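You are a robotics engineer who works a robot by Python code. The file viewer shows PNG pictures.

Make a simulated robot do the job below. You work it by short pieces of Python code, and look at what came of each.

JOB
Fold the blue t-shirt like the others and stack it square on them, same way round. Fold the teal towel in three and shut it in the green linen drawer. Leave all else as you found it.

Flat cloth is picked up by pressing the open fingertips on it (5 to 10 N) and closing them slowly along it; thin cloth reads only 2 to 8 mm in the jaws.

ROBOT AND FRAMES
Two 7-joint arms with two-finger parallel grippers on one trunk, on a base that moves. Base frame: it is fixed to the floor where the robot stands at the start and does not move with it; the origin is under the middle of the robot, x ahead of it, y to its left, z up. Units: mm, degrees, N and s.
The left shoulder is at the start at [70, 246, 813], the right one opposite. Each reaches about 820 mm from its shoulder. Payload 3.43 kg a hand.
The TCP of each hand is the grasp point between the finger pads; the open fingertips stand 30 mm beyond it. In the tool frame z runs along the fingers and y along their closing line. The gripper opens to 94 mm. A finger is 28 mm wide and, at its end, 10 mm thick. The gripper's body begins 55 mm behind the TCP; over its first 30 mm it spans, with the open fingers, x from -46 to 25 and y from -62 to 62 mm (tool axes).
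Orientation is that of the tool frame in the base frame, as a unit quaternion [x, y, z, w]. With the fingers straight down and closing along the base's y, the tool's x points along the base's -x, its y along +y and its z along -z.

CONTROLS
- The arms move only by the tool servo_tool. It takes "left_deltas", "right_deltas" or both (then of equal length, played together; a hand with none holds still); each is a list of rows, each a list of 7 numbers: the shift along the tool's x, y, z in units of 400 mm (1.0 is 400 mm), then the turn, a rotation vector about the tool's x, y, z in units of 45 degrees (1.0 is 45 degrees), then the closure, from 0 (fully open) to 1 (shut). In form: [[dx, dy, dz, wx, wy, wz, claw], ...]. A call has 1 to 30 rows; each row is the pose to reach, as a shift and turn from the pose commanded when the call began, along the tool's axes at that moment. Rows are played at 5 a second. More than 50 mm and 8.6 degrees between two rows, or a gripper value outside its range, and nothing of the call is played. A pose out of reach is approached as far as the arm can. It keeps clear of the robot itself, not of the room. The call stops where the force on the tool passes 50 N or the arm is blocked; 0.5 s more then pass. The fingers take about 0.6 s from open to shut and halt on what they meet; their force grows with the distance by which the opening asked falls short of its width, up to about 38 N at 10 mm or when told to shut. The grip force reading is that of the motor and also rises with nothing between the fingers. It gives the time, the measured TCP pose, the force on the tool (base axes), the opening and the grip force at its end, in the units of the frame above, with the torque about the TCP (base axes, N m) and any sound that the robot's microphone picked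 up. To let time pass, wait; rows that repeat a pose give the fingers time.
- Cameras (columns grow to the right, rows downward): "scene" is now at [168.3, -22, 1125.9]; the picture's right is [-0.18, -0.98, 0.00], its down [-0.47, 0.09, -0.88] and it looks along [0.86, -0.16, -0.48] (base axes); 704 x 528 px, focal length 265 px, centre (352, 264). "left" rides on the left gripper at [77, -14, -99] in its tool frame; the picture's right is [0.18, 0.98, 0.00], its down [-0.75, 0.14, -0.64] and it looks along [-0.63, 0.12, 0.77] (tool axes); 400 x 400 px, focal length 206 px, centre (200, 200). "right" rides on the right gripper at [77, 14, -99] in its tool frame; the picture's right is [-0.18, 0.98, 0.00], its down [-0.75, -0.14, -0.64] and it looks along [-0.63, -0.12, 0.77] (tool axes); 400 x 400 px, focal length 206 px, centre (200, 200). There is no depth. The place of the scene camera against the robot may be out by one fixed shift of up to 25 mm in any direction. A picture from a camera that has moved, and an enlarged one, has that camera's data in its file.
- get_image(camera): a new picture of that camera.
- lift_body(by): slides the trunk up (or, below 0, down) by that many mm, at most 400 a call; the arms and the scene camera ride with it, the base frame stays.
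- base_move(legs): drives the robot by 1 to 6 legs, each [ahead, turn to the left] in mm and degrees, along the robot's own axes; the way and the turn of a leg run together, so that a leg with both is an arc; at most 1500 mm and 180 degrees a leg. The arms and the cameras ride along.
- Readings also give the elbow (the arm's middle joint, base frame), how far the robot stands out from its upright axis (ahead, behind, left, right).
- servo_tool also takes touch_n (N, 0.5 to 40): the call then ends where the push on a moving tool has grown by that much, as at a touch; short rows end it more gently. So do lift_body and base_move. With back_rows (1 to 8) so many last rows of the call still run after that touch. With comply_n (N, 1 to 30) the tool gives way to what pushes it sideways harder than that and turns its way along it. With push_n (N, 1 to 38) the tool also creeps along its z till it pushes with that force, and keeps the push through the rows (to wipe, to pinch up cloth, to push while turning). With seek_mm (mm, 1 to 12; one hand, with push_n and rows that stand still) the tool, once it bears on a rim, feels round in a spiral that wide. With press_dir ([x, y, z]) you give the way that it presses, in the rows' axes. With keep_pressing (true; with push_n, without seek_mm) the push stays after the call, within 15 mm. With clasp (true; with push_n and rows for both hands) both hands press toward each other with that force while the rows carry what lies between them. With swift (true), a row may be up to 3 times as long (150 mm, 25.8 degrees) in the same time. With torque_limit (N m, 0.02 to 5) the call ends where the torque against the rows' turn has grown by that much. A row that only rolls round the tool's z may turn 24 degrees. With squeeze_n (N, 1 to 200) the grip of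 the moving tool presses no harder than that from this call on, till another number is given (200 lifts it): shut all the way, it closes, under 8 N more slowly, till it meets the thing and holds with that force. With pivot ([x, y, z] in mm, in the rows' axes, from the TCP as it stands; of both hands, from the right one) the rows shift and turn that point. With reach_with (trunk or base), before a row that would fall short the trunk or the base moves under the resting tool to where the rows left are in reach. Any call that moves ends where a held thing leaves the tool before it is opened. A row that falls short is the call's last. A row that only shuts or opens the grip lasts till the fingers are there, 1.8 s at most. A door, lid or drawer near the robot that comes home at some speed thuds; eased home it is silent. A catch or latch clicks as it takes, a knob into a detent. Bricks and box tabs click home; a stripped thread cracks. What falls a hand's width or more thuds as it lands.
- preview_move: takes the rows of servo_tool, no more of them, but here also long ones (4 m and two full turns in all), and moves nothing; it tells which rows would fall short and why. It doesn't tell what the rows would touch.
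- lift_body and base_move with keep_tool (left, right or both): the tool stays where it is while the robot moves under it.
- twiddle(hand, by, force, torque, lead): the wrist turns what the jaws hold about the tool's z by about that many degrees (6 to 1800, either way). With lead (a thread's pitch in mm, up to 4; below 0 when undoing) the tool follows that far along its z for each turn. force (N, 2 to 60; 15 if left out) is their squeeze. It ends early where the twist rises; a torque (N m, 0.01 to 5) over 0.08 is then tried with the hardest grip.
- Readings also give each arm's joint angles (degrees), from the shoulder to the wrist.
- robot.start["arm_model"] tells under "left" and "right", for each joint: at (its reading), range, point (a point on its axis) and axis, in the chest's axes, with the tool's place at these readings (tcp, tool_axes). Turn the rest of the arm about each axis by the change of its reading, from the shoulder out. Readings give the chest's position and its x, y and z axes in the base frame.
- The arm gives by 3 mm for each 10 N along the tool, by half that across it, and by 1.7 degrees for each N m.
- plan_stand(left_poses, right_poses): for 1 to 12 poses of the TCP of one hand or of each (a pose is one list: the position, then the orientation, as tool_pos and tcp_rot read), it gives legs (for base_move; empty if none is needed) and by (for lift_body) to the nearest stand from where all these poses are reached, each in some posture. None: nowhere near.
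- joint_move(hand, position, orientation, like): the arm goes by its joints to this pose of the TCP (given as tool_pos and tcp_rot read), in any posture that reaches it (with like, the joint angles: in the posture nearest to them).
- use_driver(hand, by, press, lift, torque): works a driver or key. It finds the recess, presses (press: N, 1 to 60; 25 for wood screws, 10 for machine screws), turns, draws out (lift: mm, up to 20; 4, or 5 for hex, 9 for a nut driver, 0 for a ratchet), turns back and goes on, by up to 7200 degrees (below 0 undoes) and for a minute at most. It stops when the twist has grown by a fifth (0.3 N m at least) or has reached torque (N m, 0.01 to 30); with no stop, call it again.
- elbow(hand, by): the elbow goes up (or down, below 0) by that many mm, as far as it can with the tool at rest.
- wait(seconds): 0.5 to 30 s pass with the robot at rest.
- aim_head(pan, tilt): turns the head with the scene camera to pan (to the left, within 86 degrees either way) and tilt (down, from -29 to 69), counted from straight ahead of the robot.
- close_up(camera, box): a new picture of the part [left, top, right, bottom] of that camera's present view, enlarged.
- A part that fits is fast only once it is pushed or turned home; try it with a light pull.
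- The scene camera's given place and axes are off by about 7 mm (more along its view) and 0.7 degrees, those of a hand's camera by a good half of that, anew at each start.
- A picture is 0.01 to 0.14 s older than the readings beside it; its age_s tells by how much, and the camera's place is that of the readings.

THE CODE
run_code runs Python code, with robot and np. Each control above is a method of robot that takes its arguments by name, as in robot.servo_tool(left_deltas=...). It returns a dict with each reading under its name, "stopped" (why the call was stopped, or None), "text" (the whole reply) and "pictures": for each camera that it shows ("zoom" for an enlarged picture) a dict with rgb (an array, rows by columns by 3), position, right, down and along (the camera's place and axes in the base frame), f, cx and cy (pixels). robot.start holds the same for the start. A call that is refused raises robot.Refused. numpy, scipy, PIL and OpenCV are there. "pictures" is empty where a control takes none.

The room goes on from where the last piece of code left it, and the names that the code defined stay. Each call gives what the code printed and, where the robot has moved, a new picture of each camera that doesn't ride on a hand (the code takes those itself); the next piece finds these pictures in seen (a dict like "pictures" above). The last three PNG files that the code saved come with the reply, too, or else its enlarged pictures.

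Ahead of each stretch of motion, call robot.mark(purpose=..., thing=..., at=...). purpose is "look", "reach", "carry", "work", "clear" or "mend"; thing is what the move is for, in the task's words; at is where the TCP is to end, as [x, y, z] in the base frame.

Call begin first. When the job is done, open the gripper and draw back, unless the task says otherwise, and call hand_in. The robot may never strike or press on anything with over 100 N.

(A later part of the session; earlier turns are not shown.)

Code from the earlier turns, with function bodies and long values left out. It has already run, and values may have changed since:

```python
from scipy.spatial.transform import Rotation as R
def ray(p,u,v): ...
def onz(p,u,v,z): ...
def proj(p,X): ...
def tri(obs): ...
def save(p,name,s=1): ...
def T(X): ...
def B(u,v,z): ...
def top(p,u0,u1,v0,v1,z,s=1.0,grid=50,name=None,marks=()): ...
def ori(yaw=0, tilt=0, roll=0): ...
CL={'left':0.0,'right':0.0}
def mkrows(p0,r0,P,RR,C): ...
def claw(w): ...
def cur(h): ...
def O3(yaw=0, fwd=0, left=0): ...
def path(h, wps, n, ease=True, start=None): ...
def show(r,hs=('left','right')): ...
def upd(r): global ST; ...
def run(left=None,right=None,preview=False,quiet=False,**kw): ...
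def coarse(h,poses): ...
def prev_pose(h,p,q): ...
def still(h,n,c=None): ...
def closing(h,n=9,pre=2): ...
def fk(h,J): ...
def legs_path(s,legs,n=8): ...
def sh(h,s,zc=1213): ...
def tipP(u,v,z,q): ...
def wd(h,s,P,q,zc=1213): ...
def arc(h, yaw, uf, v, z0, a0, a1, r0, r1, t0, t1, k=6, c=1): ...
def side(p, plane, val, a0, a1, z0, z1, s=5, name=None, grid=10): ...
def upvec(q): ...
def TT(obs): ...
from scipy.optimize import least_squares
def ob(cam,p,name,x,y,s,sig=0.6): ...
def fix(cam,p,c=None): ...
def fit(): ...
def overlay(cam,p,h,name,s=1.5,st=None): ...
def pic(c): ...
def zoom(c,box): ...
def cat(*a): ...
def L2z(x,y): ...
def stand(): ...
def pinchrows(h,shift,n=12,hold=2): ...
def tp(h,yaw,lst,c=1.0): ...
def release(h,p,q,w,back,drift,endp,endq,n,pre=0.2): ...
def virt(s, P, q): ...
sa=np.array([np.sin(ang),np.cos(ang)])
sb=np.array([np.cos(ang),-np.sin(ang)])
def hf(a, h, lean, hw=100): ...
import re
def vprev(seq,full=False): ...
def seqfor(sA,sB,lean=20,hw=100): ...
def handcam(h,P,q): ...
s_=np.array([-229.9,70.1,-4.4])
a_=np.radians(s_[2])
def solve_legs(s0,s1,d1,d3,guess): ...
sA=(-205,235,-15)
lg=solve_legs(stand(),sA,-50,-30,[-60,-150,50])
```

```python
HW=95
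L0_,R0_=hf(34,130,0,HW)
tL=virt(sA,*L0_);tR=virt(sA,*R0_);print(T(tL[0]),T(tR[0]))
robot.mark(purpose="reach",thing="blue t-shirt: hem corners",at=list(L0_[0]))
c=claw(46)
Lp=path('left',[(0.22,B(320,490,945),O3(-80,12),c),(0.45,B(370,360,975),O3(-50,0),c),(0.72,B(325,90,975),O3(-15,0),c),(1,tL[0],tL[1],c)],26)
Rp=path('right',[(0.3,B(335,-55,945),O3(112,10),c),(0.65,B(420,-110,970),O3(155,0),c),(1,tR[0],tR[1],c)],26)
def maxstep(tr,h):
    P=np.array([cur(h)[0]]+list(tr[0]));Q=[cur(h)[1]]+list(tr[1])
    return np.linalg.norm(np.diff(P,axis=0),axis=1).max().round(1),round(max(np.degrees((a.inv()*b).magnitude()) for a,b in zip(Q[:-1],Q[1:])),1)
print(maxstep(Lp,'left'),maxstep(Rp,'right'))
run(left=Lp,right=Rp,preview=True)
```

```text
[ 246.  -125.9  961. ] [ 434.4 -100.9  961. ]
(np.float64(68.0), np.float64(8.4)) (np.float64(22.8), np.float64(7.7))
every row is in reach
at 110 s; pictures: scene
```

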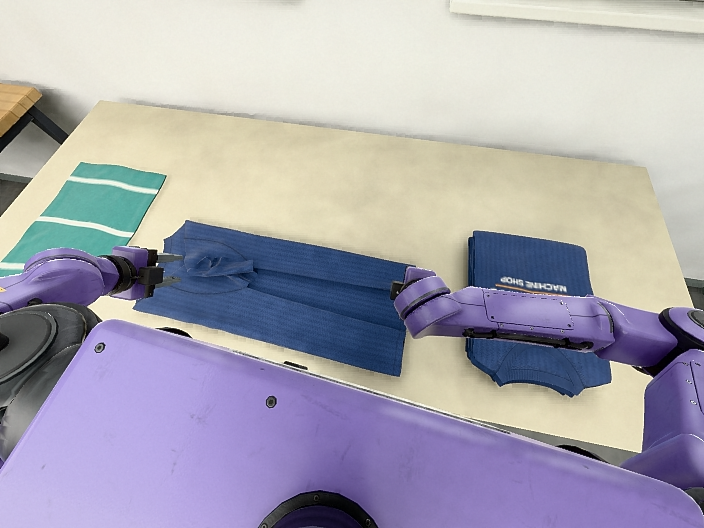

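```python
def plan(v=42,w=7.0,nmin=2,**W):
    D={h:path(h,wp,400,ease=False) for h,wp in W.items()}
    rate=np.zeros(400)
    for h,(P,Q,C) in D.items():
        P=np.array([cur(h)[0]]+P);Q=R.concatenate([cur(h)[1]]+Q);C=np.r_[CL[h],C]
        rate=np.maximum.reduce([rate,np.linalg.norm(np.diff(P,axis=0),axis=1)/v,np.degrees((Q[:-1].inv()*Q[1:]).magnitude())/w,np.abs(np.diff(C))/0.2])
    cs=np.cumsum(rate+1e-6);tot=cs[-1]
    n=max(nmin,int(np.ceil(tot+1.6)))
    wt=np.ones(n)
    if n>=5: wt[[0,-1]]=0.45;wt[[1,-2]]=0.8
    idx=np.minimum(np.searchsorted(cs,np.cumsum(wt)/wt.sum()*tot),399);idx[-1]=399
    return {h:tuple([x[i] for i in idx] for x in D[h]) for h in D}
def go(v=42,w=7.0,nmin=2,check=True,kw={},quiet=False,**W):
    tr=plan(v,w,nmin,**W);n=len(next(iter(tr.values()))[0])
    if check:
        k=np.unique(np.round(np.linspace(0,n-1,min(n,30))).astype(int))
        t=robot.preview_move(**{h+'_deltas':mkrows(*cur(h),*[[x[i] for i in k] for x in tr[h]]) for h in tr})['text']
        if 'every row is in reach' not in t: print('NOT RUN',n,t);return None
        if check=='only': print('ok',n);return None
    return run(**tr,quiet=quiet,**kw)
r=go(left=[(0.2,B(320,490,945),O3(-80,12),c),(0.4,B(370,360,975),O3(-50,0),c),(0.72,B(325,90,975),O3(-15,0),c),(1,tL[0],tL[1],c)],
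     right=[(0.3,B(335,-55,945),O3(112,10),c),(0.65,B(420,-110,970),O3(155,0),c),(1,tR[0],tR[1],c)])
if r and not r['stopped']:
    r=upd(robot.base_move(legs=[[float(a),float(b)] for a,b in lg]));show(r);print(stand())
    save(pic('left'),'l.png',2);save(pic('right'),'r.png',2)
```

```text
left uvz [ 244.  -126.9  958.7] F [-0.1, -0.7, -0.6] w 44.8 gf 0.1 J [84.4, -8.1, 84.2, 85.2, -63.3, -102.0, 137.6] elb [ 264.   206.1 1183. ]
right uvz [ 434.7 -101.3  961.3] F [0.8, -0.8, 0.0] w 46.0 gf 0.1 J [68.9, 29.7, 108.2, 86.2, -68.9, -117.9, -100.1] elb [ 190.6 -331.2 1127. ]
t 114.9 chest z 1214.0 ["left joints allow a turn about the tool's z of: [320.0, -50.0]", "right joints allow a turn about the tool's z of: [340.0, -80.0]"]
left uvz [100.1 -10.1 958.6] F [0.1, -0.2, -0.2] w 44.8 gf 0.0 J [84.7, -8.1, 83.9, 85.1, -63.1, -101.7, 137.5] elb [ 176.8  315.3 1185. ]
right uvz [291.9 -18.1 960.6] F [0.2, -0.8, -0.3] w 46.0 gf 0.0 J [69.1, 29.8, 107.8, 86.3, -69.1, -117.4, -100.3] elb [  12.1 -202.  1128. ]
t 121.6 chest z 1214.0 []
[-207.1  231.6  -14.5]
at 122 s; pictures: scene, l.png, r.png
```

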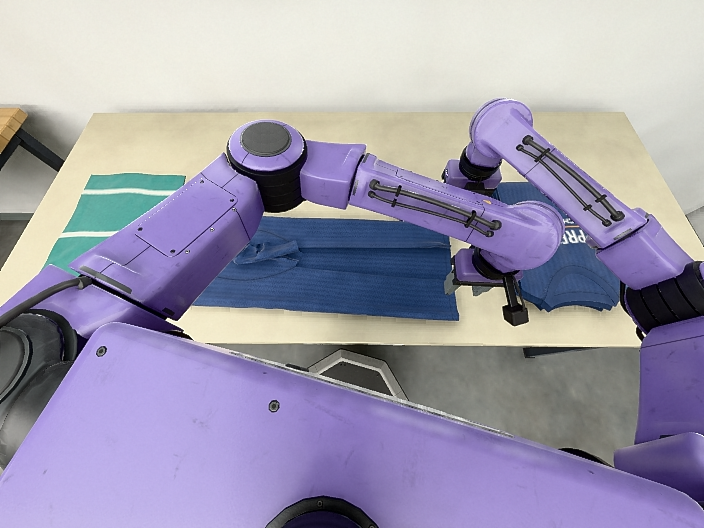

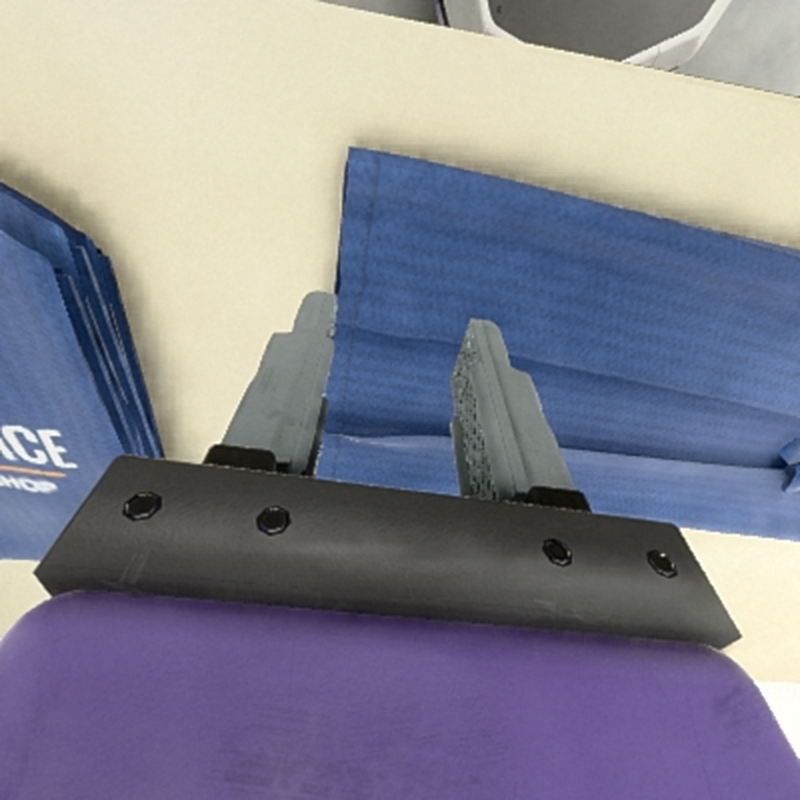

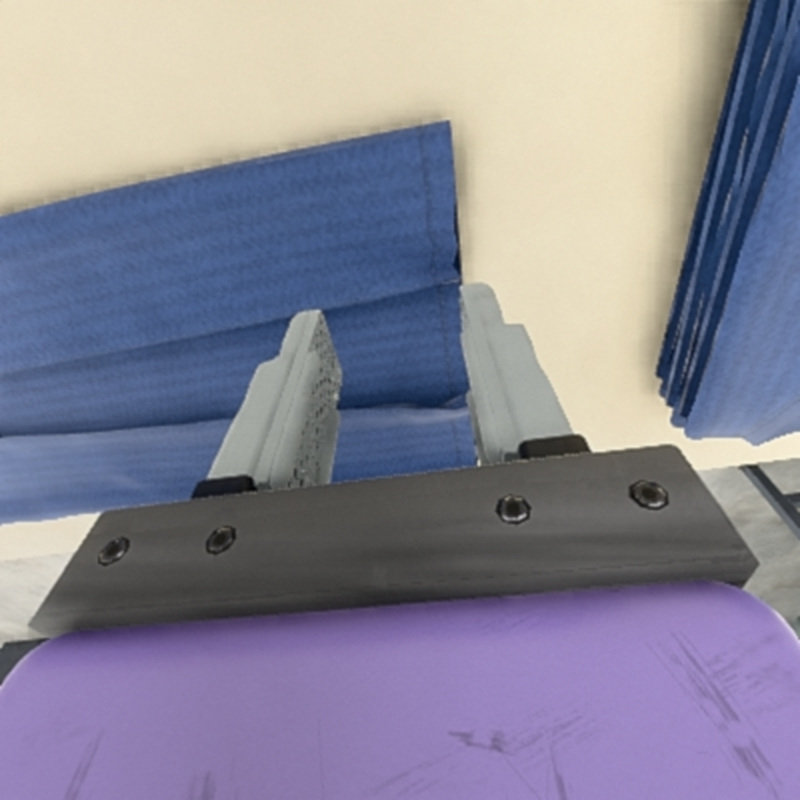

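```python
Lh=pic('left');Rh=pic('right')
nc=T(onz(Lh,350/2,147/2,808));fc=T(onz(Rh,450/2,121/2,808));print(nc,fc,np.linalg.norm(nc-fc))
print('near flap corner',T(onz(Lh,333/2,325/2,808)),T(onz(Rh,467/2,400/2,808)),'far flap corner',T(onz(Rh,459/2,280/2,808)))
print('edges',T(onz(Lh,400,248/2,810)),T(onz(Rh,0,217/2,810)))
H0=(nc[:2]+fc[:2])/2;print(H0)
sA=tuple(stand());
def seq2(sA,sB,aturn=333,lean=15):
    seq=[]
    top_=lambda a: min(a-34,(632-a))*0.93+8
    for a,h in [(35,60),(35,4)]+[(a,top_(a)) for a in np.linspace(80,aturn,4)]: seq.append((sA,*hf(a,h,0,HW)))
    for t in np.linspace(0,1,7)[1:]: seq.append((np.array(sA)*(1-t)+np.array(sB)*t,*hf(aturn,top_(aturn),0,HW)))
    for a in np.linspace(aturn,612,7)[1:]: seq.append((sB,*hf(a,top_(a),lean*max(0,(a-333)/280),HW)))
    for a,h,l in ((630,100,lean*.5),(500,100,0),(350,80,0),(350,8,0)): seq.append((sB,*hf(a,h,l,HW)))
    return seq
for hB in (40,45,50,55):
    for at in (280,333):
        print(hB,at,vprev(seq2(sA,(sA[0],sA[1],hB),at)))
```

```text
[ 61.4 -42.8 808. ] [337.3 -54.8 808. ] 276.151008020264
near flap corner [168.2 -47.1 808. ] [151.3 -42.  808. ] far flap corner [252.  -48.5 808. ]
edges [ 74.  228.1 810. ] [347.9 205.7 810. ]
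[199.3 -48.8]
40 280 right hand would fall short: row 18 (row 18: the arm is stretched; short by 15.0 mm and 1.0 degrees
40 333 right hand would fall short: row 18 (row 18: the arm is stretched; short by 15.0 mm and 1.0 degrees
45 280 left hand would fall short: row 12 (row 12: joint 2 at its end (1 is at the shoulder); short by 9.0 mm and 2.0 degrees
45 333 every row is in reach
50 280 left hand would fall short: row 12, 13 (row 12: joint 2 at its end (1 is at the shoulder); short by 37.0 mm and 6.0 degrees
50 333 every row is in reach
55 280 left hand would fall short: row 12, 13, 21, 22 (row 12: joint 2 at its end (1 is at the shoulder); short by 65.0 mm and 12.0 degrees
55 333 left hand would fall short: row 12, 21, 22 (row 12: the arm would meet the robot's body; short by 22.0 mm and 4.0 degrees
at 122 s; pictures: scene
```

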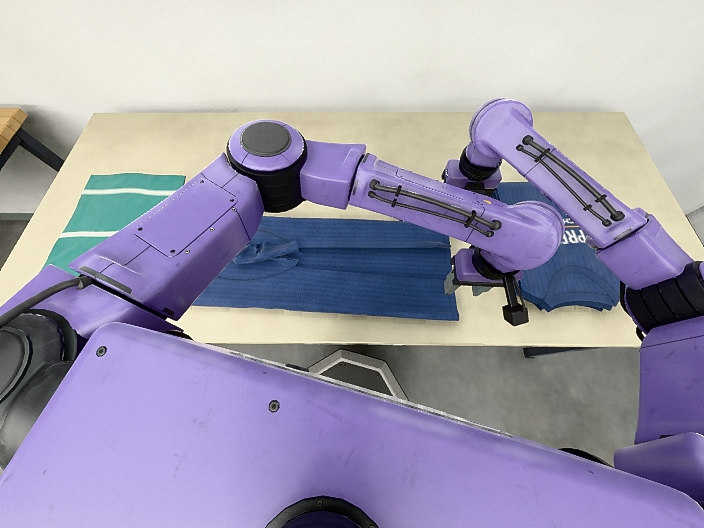

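```python
Lg,Rg=hf(36,11,0,HW)
r=go(left=[(1,*Lg,c)],right=[(1,*Rg,c)],v=30,quiet=True)
r=upd(robot.servo_tool(left_deltas=still('left',6),right_deltas=still('right',6),push_n=8));show(r)
robot.mark(purpose="work",thing="blue t-shirt: pinch up the hem corners",at=list(cur('left')[0]))
def shut(h,ws): return [[0,0,0,0,0,0,float(claw(w))] for w in ws]
ws=[38,31,24,16,0]
r=upd(robot.servo_tool(left_deltas=shut('left',ws),right_deltas=shut('right',ws),push_n=8));CL['left']=CL['right']=1.0;show(r)
Zl=zoom('left',[120,80,290,250]);save(Zl,'l.png',2);Zr=zoom('right',[110,80,280,250]);save(Zr,'r.png',2)
```

```text
left uvz [105.1  -8.1 834.8] F [0.5, -0.5, 7.1] w 44.8 gf 0.1 J [71.7, -10.1, 75.2, 75.4, -79.4, -89.0, 127.8] elb [ 157.5  310.1 1119. ]
right uvz [295.8 -17.2 835. ] F [0.0, -2.1, 7.9] w 46.0 gf 0.3 J [58.2, 24.7, 105.5, 74.7, -87.0, -100.6, -113.2] elb [   5.  -175.9 1076. ]
t 124.7 chest z 1214.1 ["left joints allow a turn about the tool's z of: [300.0, -50.0]", "right joints allow a turn about the tool's z of: [280.0, -50.0]"]
left uvz [105.1  -7.8 834.8] F [-0.5, 0.2, 7.9] w 7.6 gf 28.2 J [71.9, -10.2, 75.1, 75.4, -79.0, -88.8, 127.8] elb [ 157.5  310.1 1120. ]
right uvz [295.5 -16.  835. ] F [0.6, -1.4, 7.7] w 8.0 gf 27.5 J [58.4, 24.8, 105.1, 74.8, -86.9, -100.3, -113.3] elb [   5.  -175.9 1076. ]
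t 127.1 chest z 1213.9 ["left joints allow a turn about the tool's z of: [300.0, -50.0]", "right joints allow a turn about the tool's z of: [280.0, -50.0]"]
at 127 s; pictures: scene, l.png, r.png
```

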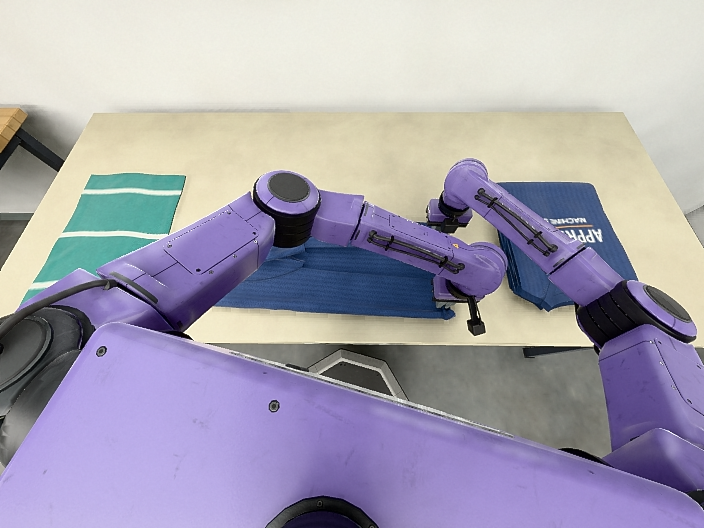

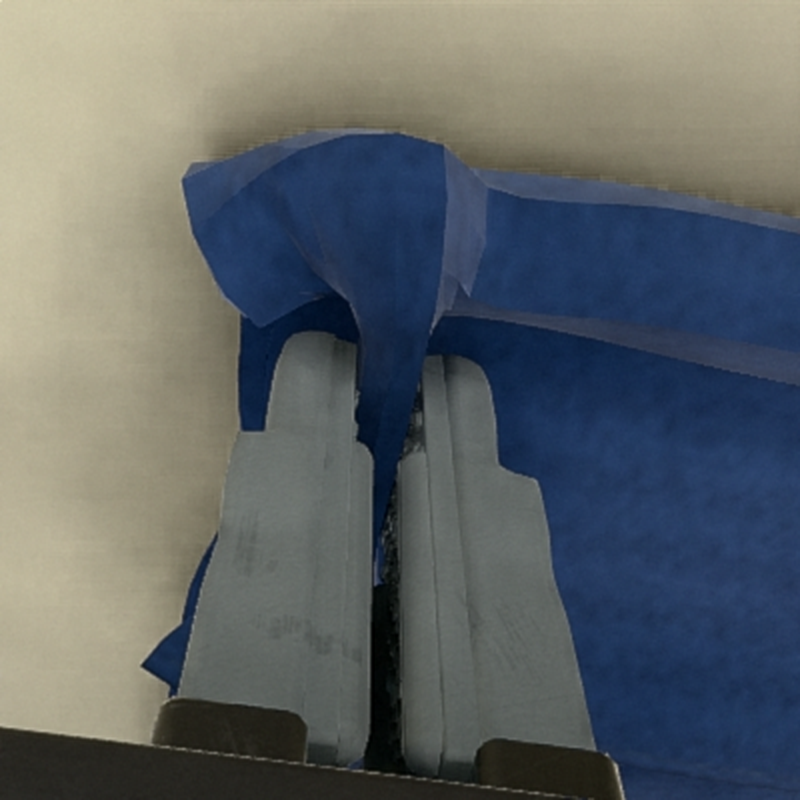

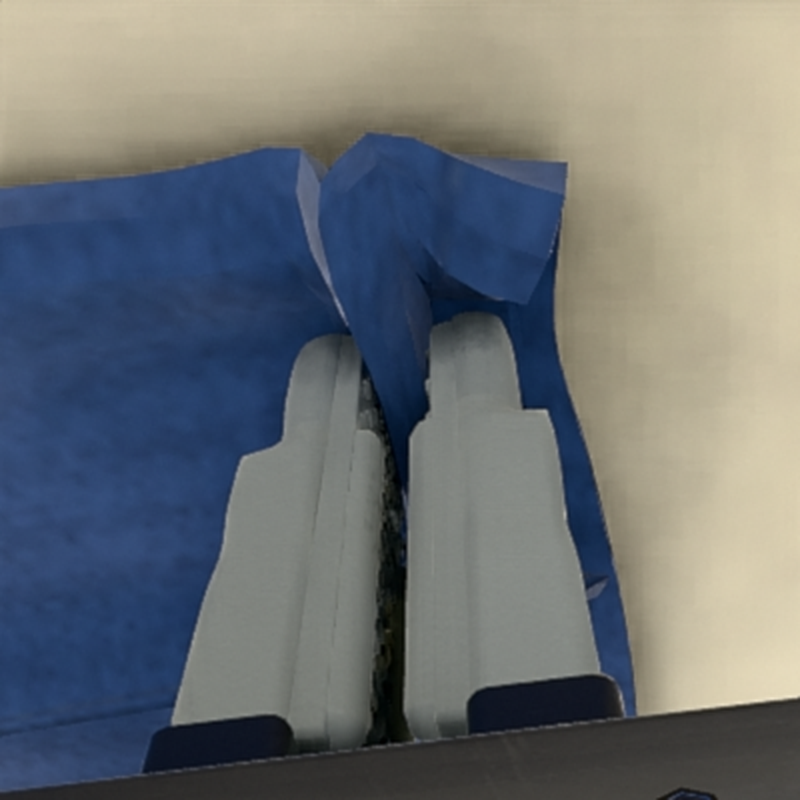

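```python
def both(lst,cl=1.0,hw=None):
    WL=[];WR=[]
    for s,a,h,l in lst:
        A,B_=hf(a,h,l,hw or HW);WL.append((s,*A,cl));WR.append((s,*B_,cl))
    return dict(left=WL,right=WR)
W=both([(0.07,40,32,0),(0.25,85,85,0),(0.5,155,160,0),(0.75,235,222,0),(1,322,252,0)])
robot.mark(purpose="work",thing="blue t-shirt: fold the hem up to the collar",at=list(W['left'][-1][1]))
r=go(v=26,**W)
save(pic('left'),'l.png',2);save(pic('right'),'r.png',2)
```

```text
left uvz [ 120.9  276.2 1080.5] F [-0.2, 0.1, -1.2] w 7.6 gf 27.9 J [105.5, 52.1, 88.1, 140.1, -41.1, -108.9, 134.6] elb [ 162.7  607.6 1267. ]
right uvz [ 310.5  268.3 1078.2] F [0.1, -0.9, 0.0] w 8.0 gf 27.6 J [89.1, -18.4, 103.2, 49.4, -56.1, -124.3, -81.3] elb [  85.9   24.9 1217. ]
t 131.0 chest z 1214.4 ["left joints allow a turn about the tool's z of: [340.0, -90.0]", "right joints allow a turn about the tool's z of: [250.0, -90.0]"]
at 132 s; pictures: scene, l.png, r.png
```

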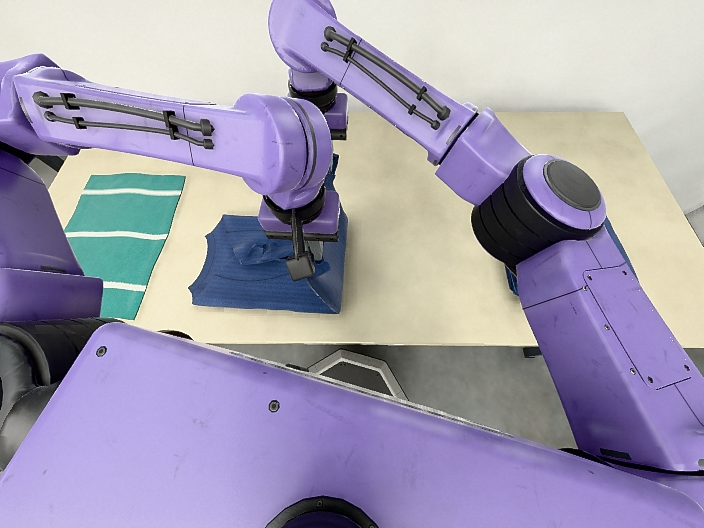

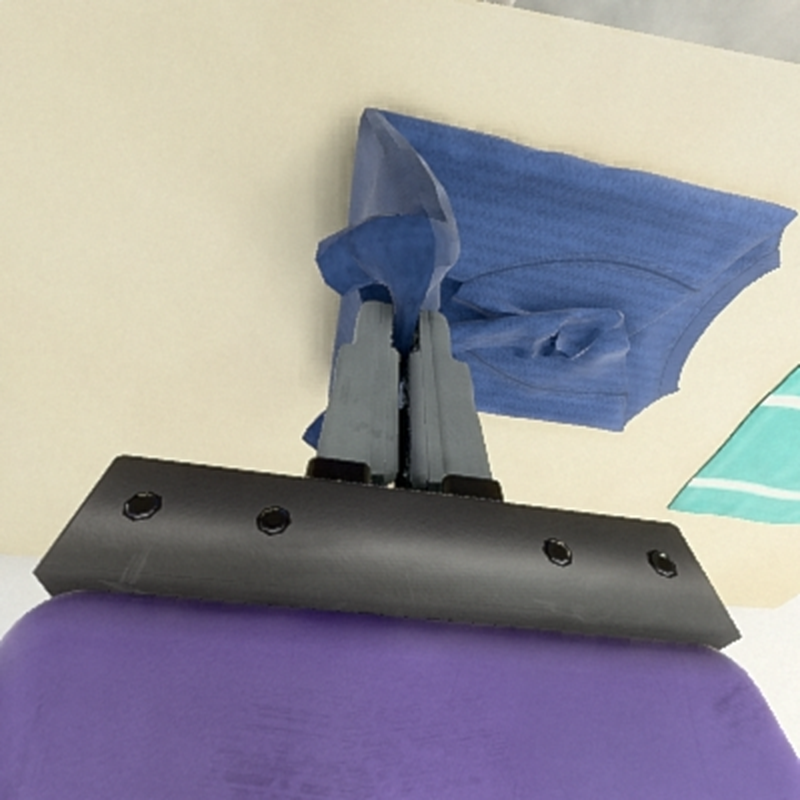

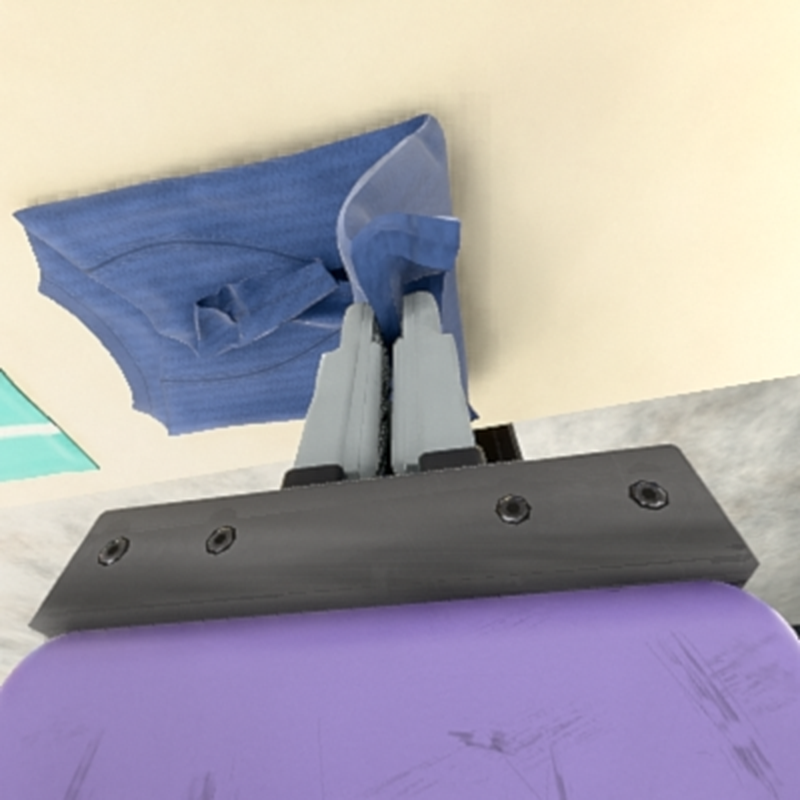

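```python
def AB(X):
    t=T(X)[:2]-H0;return np.array([t@sa,t@sb]).round(1)
Z=zoom('scene',[170,190,370,340]);top(Z,0,450,150,700,806,2,name='b.png')
Lh=pic('left');Rh=pic('right')
print('neck tips L',AB(onz(Lh,779/2,266/2,806)),AB(onz(Lh,679/2,391/2,806)),'R',AB(onz(Rh,40/2,291/2,806)),AB(onz(Rh,133/2,407/2,806)))
print('shoulders',AB(onz(Lh,797/2,212/2,808)),AB(onz(Rh,13/2,214/2,808)))
print('foot',AB(onz(Lh,365/2,109/2,812)),AB(onz(Rh,433/2,115/2,812)))
sA=tuple(stand())
for hB in (40,43,46,50):
    seq=[((sA[0],sA[1],hd),cur('left'),cur('right')) for hd in np.linspace(sA[2],hB,13)[1:]]
    sB=(sA[0],sA[1],hB)
    for a in np.linspace(322,585,7)[1:]: seq.append((sB,*hf(a,max(25,590-a),25*(a-322)/263,HW)))
    for a,h,l in ((605,80,15),(500,100,0),(340,80,0),(335,8,0)): seq.append((sB,*hf(a,h,l,HW)))
    print(hB,vprev(seq))
```

```text
neck tips L [680.2 -90.3] [680.2  61.1] R [678.   65.5] [677.7 -84.4]
shoulders [ 657.1 -134.6] [647.2 131.5]
foot [ 286.1 -137.2] [288.3 134.5]
40 right hand would fall short: row 18, 19 (row 18: the arm is stretched; short by 24.0 mm and 2.0 degrees
43 right hand would fall short: row 18 (row 18: the arm is stretched; short by 12.0 mm and 1.0 degrees
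46 every row is in reach
50 left hand would fall short: row 22 (row 22: the arm would meet the robot's body; short by 21.0 mm and 0.0 degrees
at 132 s; pictures: scene, b.png
```

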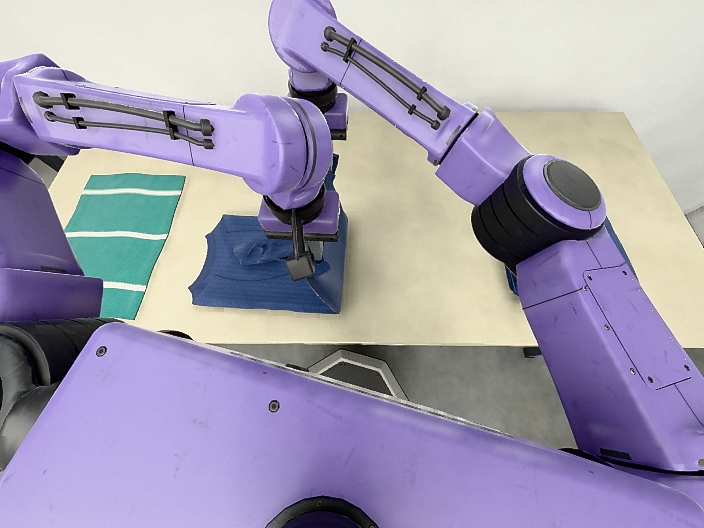

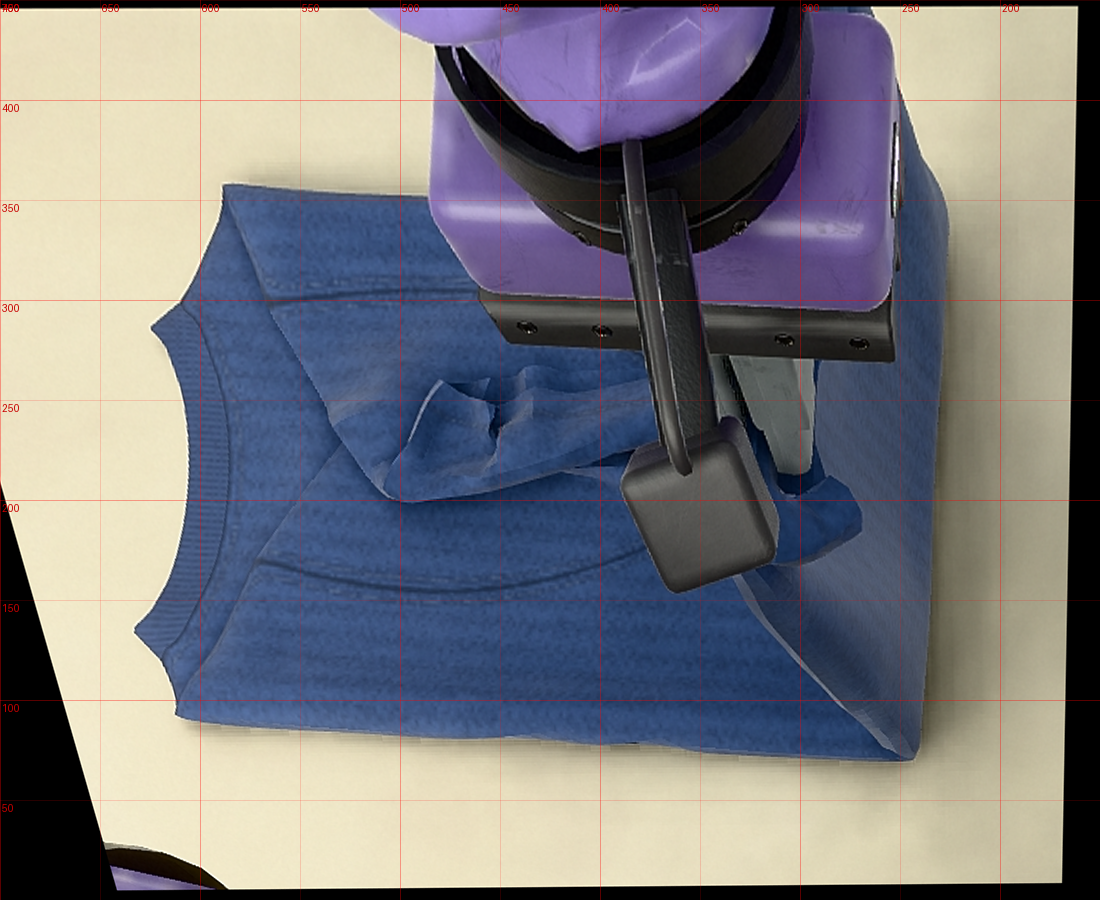

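```python
robot.mark(purpose="work",thing="blue t-shirt: turn to finish the half fold",at=list(cur('left')[0]))
r=upd(robot.base_move(legs=[[0,float(47-stand()[2])]],keep_tool='both'));show(r);print(stand())
print(AB(cur('left')[0]),AB(cur('right')[0]))
for lean in (25,18,10):
    W=both([(0.25,388,205,lean*.25),(0.5,455,143,lean*.5),(0.75,524,82,lean*.75),(1,594,27,lean)])
    go(v=24,check='only',**W)
```

```text
left uvz [ 121.6  280.6 1080.8] F [0.4, -0.5, -1.1] w 7.6 gf 27.9 J [95.9, -21.0, 95.9, 85.9, -45.9, -116.1, 96.6] elb [ -72.2  552.9 1244. ]
right uvz [ 311.2  274.1 1078.7] F [0.5, 0.6, -0.3] w 8.0 gf 27.6 J [87.9, 89.8, 102.1, 127.1, -41.9, -121.3, -51.0] elb [ 257.   -53.5 1219. ]
t 141.4 chest z 1214.3 []
[-206.7  232.2   47.8]
[325.3 -93.4] [327.9  96.3]
ok 17
ok 17
ok 17
at 142 s; pictures: scene
```

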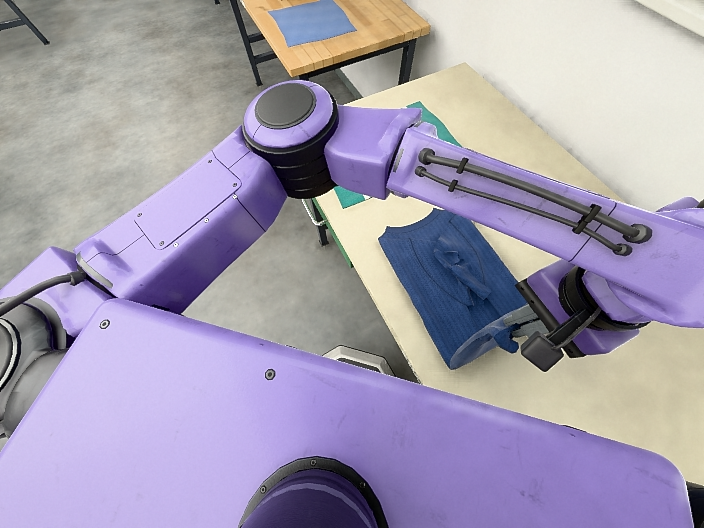

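```python
W=both([(0.25,388,205,6),(0.5,455,141,12),(0.75,522,80,19),(1,590,26,25)])
robot.mark(purpose="work",thing="blue t-shirt: fold the hem up to the collar",at=list(W['left'][-1][1]))
r=go(v=22,**W)
Lh=pic('left');Rh=pic('right');save(Lh,'l.png',2);save(Rh,'r.png',2)
Z=zoom('scene',[350,190,590,400]);top(Z,0,450,200,700,812,2,name='b.png')
```

```text
left uvz [133.1 557.2 854.7] F [2.0, 0.7, 1.0] w 7.2 gf 27.1 J [58.8, 11.6, 103.8, 69.4, -64.9, -100.8, 33.4] elb [-195.   655.7 1070. ]
right uvz [322.9 548.5 854.1] F [0.6, -0.9, 0.2] w 7.6 gf 26.7 J [72.4, 1.3, 88.6, 22.6, -61.4, -120.1, -65.6] elb [ 191.2  338.8 1126. ]
t 145.8 chest z 1213.9 ["left joints allow a turn about the tool's z of: [210.0, -190.0]", "right joints allow a turn about the tool's z of: [240.0, -100.0]"]
at 147 s; pictures: scene, l.png, r.png, b.png
```

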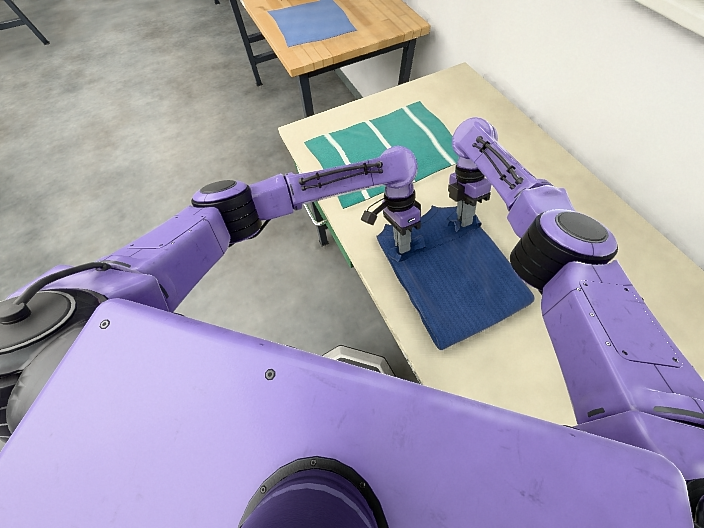

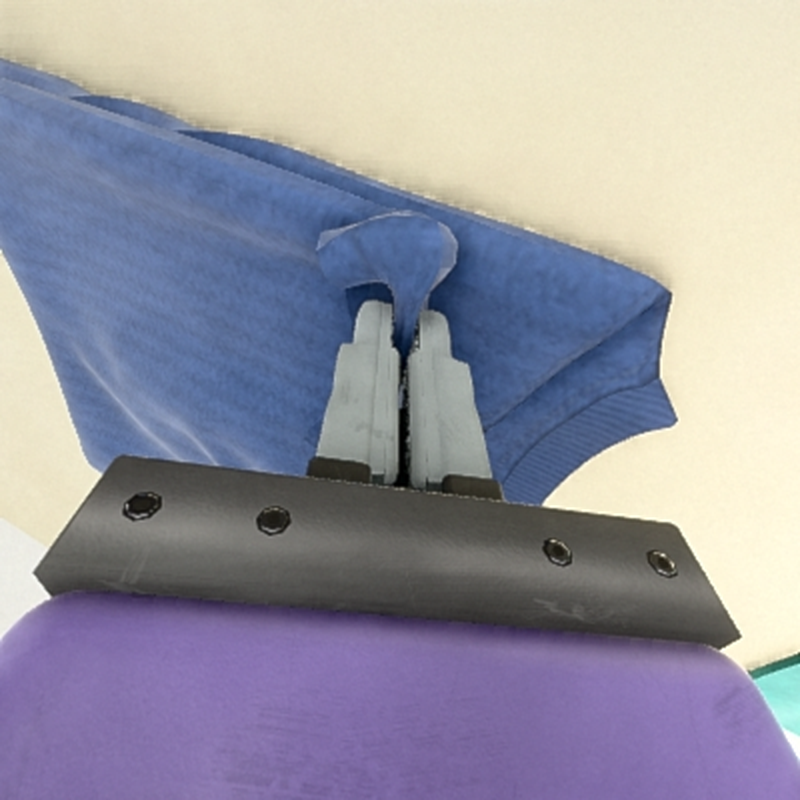

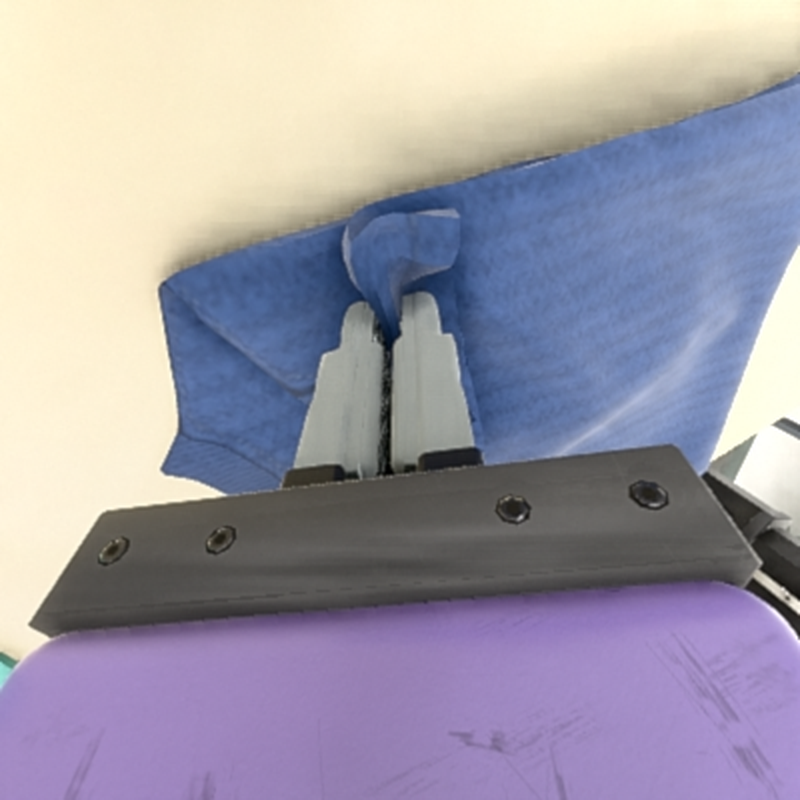

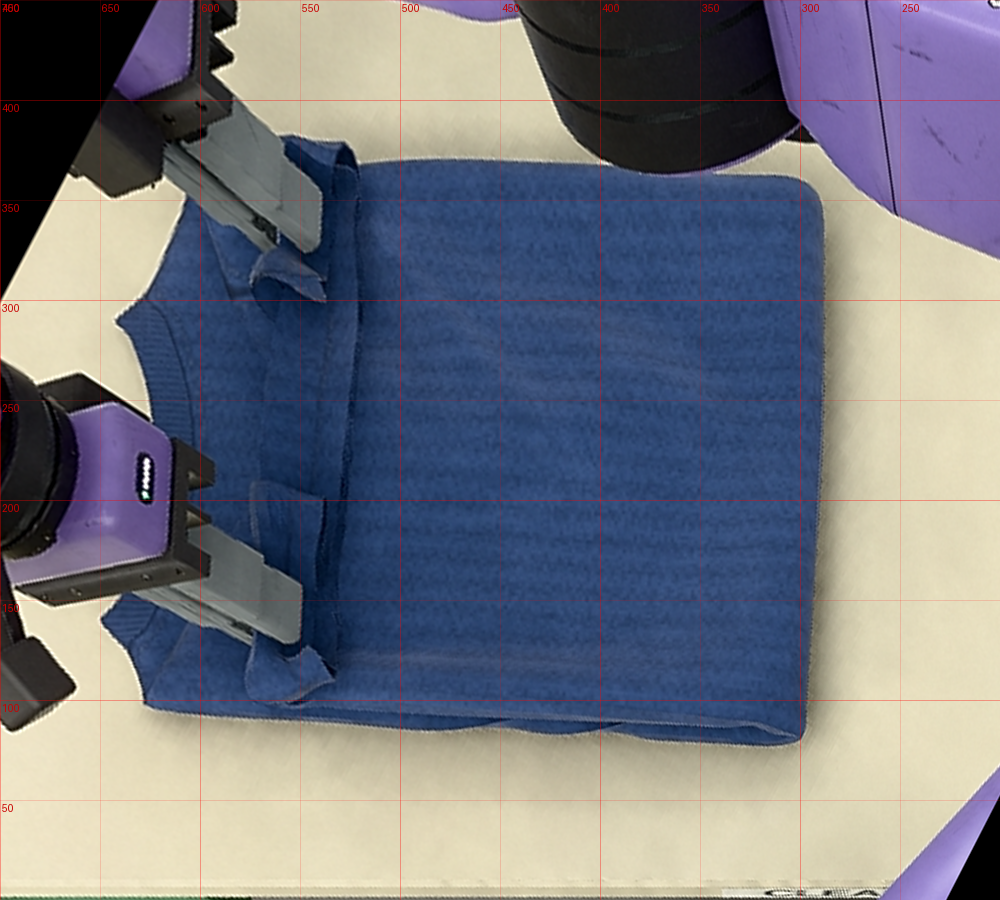

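```python
print('neck L',AB(onz(Lh,678/2,424/2,806)),'R',AB(onz(Rh,162/2,470/2,806)),'shoulder',AB(onz(Lh,671/2,291/2,808)),AB(onz(Rh,160/2,286/2,808)))
Za=zoom('scene',[370,195,500,292]);save(Za,'a.png',2)
Zl=zoom('left',[120,80,290,250]);save(Zl,'l.png',2);Zr=zoom('right',[110,80,280,250]);save(Zr,'r.png',2)
```

```text
neck L [689.5 -92.2] R [689.3  65.8] shoulder [ 662.9 -134.1] [654.8 131.2]
at 147 s; pictures: a.png, l.png, r.png
```

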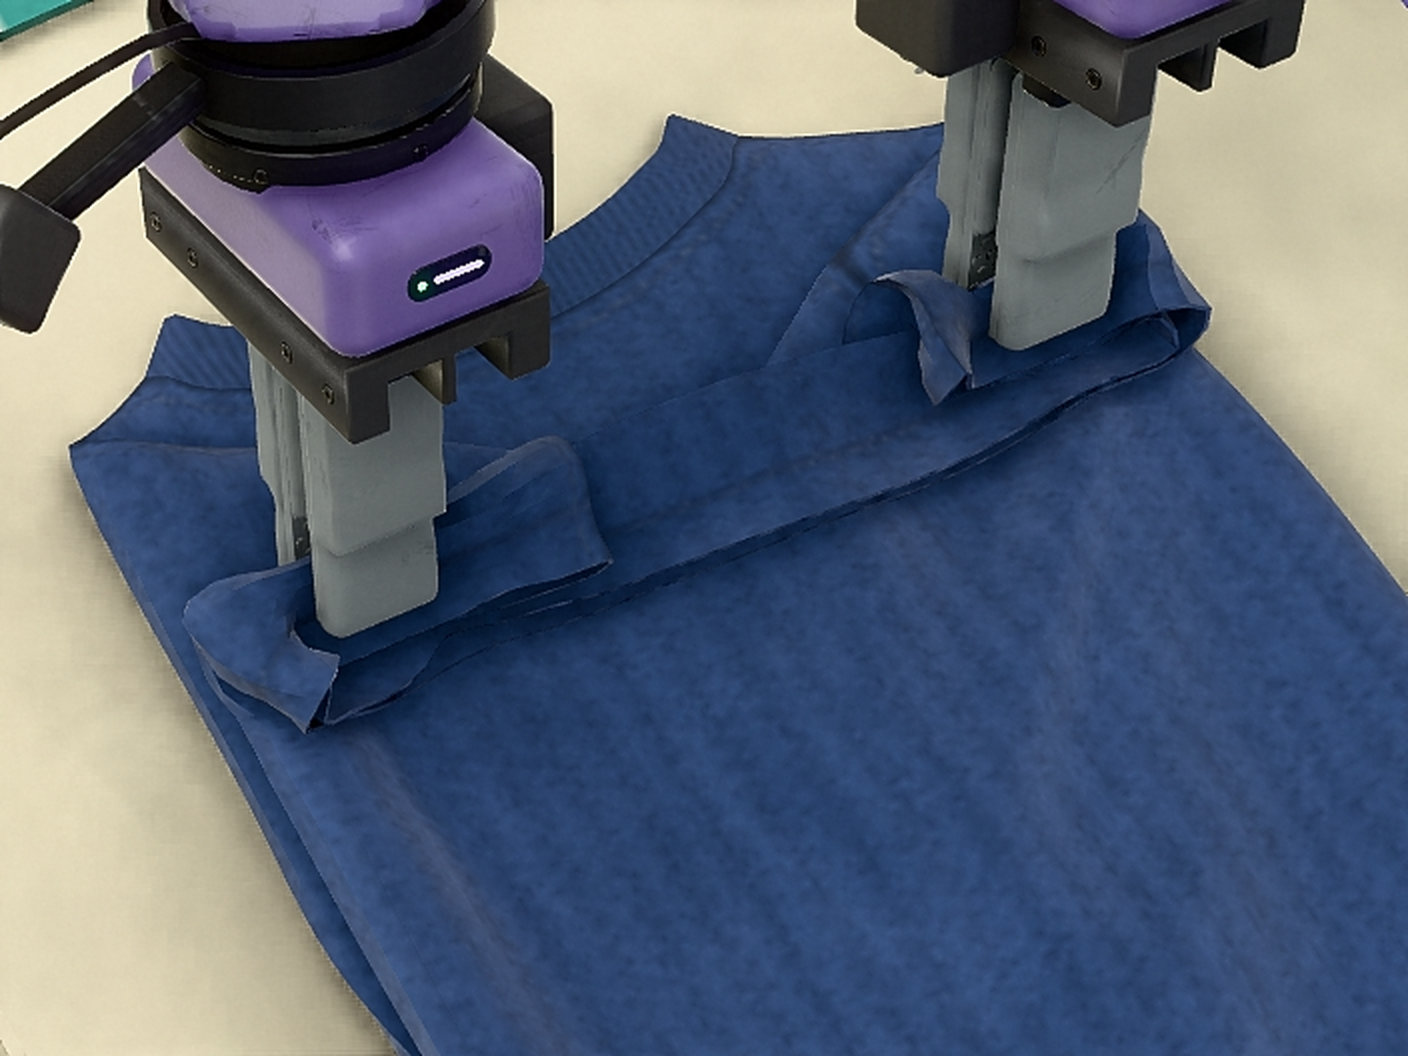

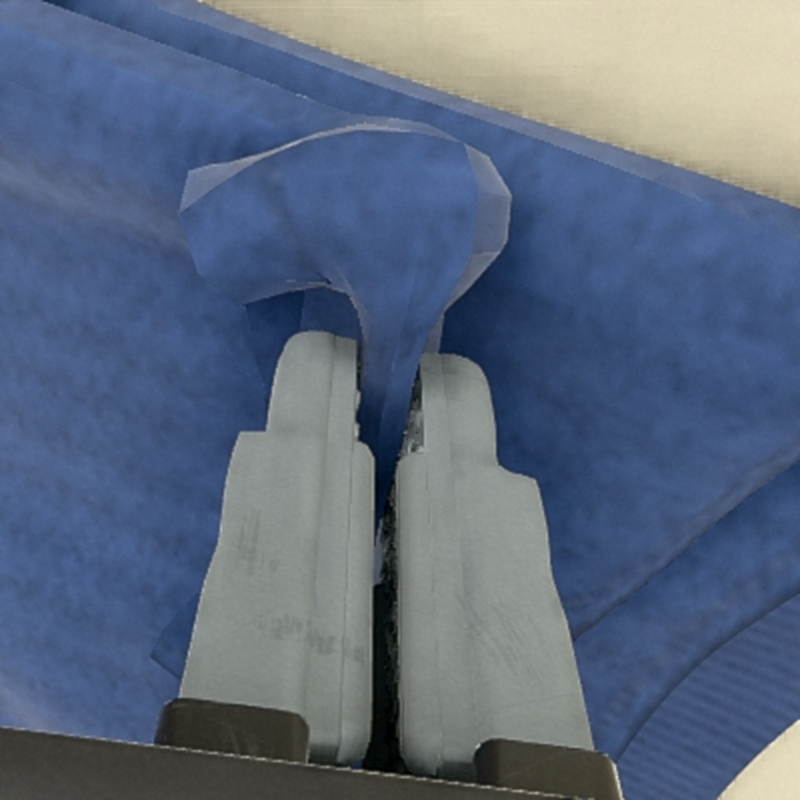

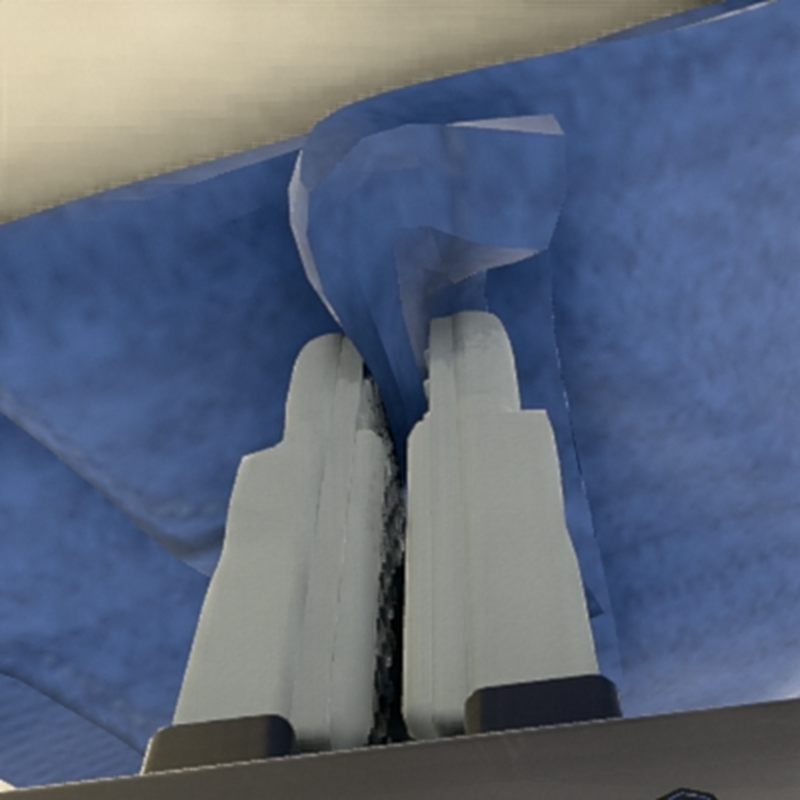

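```python
robot.mark(purpose="clear",thing="blue t-shirt: let go of the hem and unroll it",at=list(hf(672,45,0,HW)[0][0]))
def both2(lst,hw=None):
    WL=[];WR=[]
    for s,a,h,l,cl in lst:
        A,B_=hf(a,h,l,hw or HW);WL.append((s,*A,cl));WR.append((s,*B_,cl))
    return dict(left=WL,right=WR)
c=claw(54)
W=both2([(0.2,592,28,8,1.0),(0.45,568,31,0,c),(0.55,568,22,0,c),(0.9,668,20,0,c),(1,674,55,0,c)])
r=go(v=13,w=5,**W)
Lh=pic('left');Rh=pic('right');save(Lh,'l.png',2);save(Rh,'r.png',2)
Z=zoom('scene',[350,190,590,400]);save(Z,'a.png',2)
```

```text
left uvz [136.1 630.3 885.8] F [0.5, -0.7, -0.4] w 54.3 gf 0.1 J [67.3, 14.6, 97.9, 75.9, -78.7, -104.3, 43.1] elb [-195.6  677.2 1107. ]
right uvz [326.5 620.2 886.1] F [0.7, 0.2, -0.3] w 54.3 gf 0.1 J [74.1, 12.5, 95.9, 43.6, -73.6, -96.2, -69.0] elb [ 235.2  302.  1138. ]
t 151.0 chest z 1214.2 ["left joints allow a turn about the tool's z of: [210.0, -130.0]", "right joints allow a turn about the tool's z of: [240.0, -100.0]"]
at 151 s; pictures: scene, l.png, r.png, a.png
```

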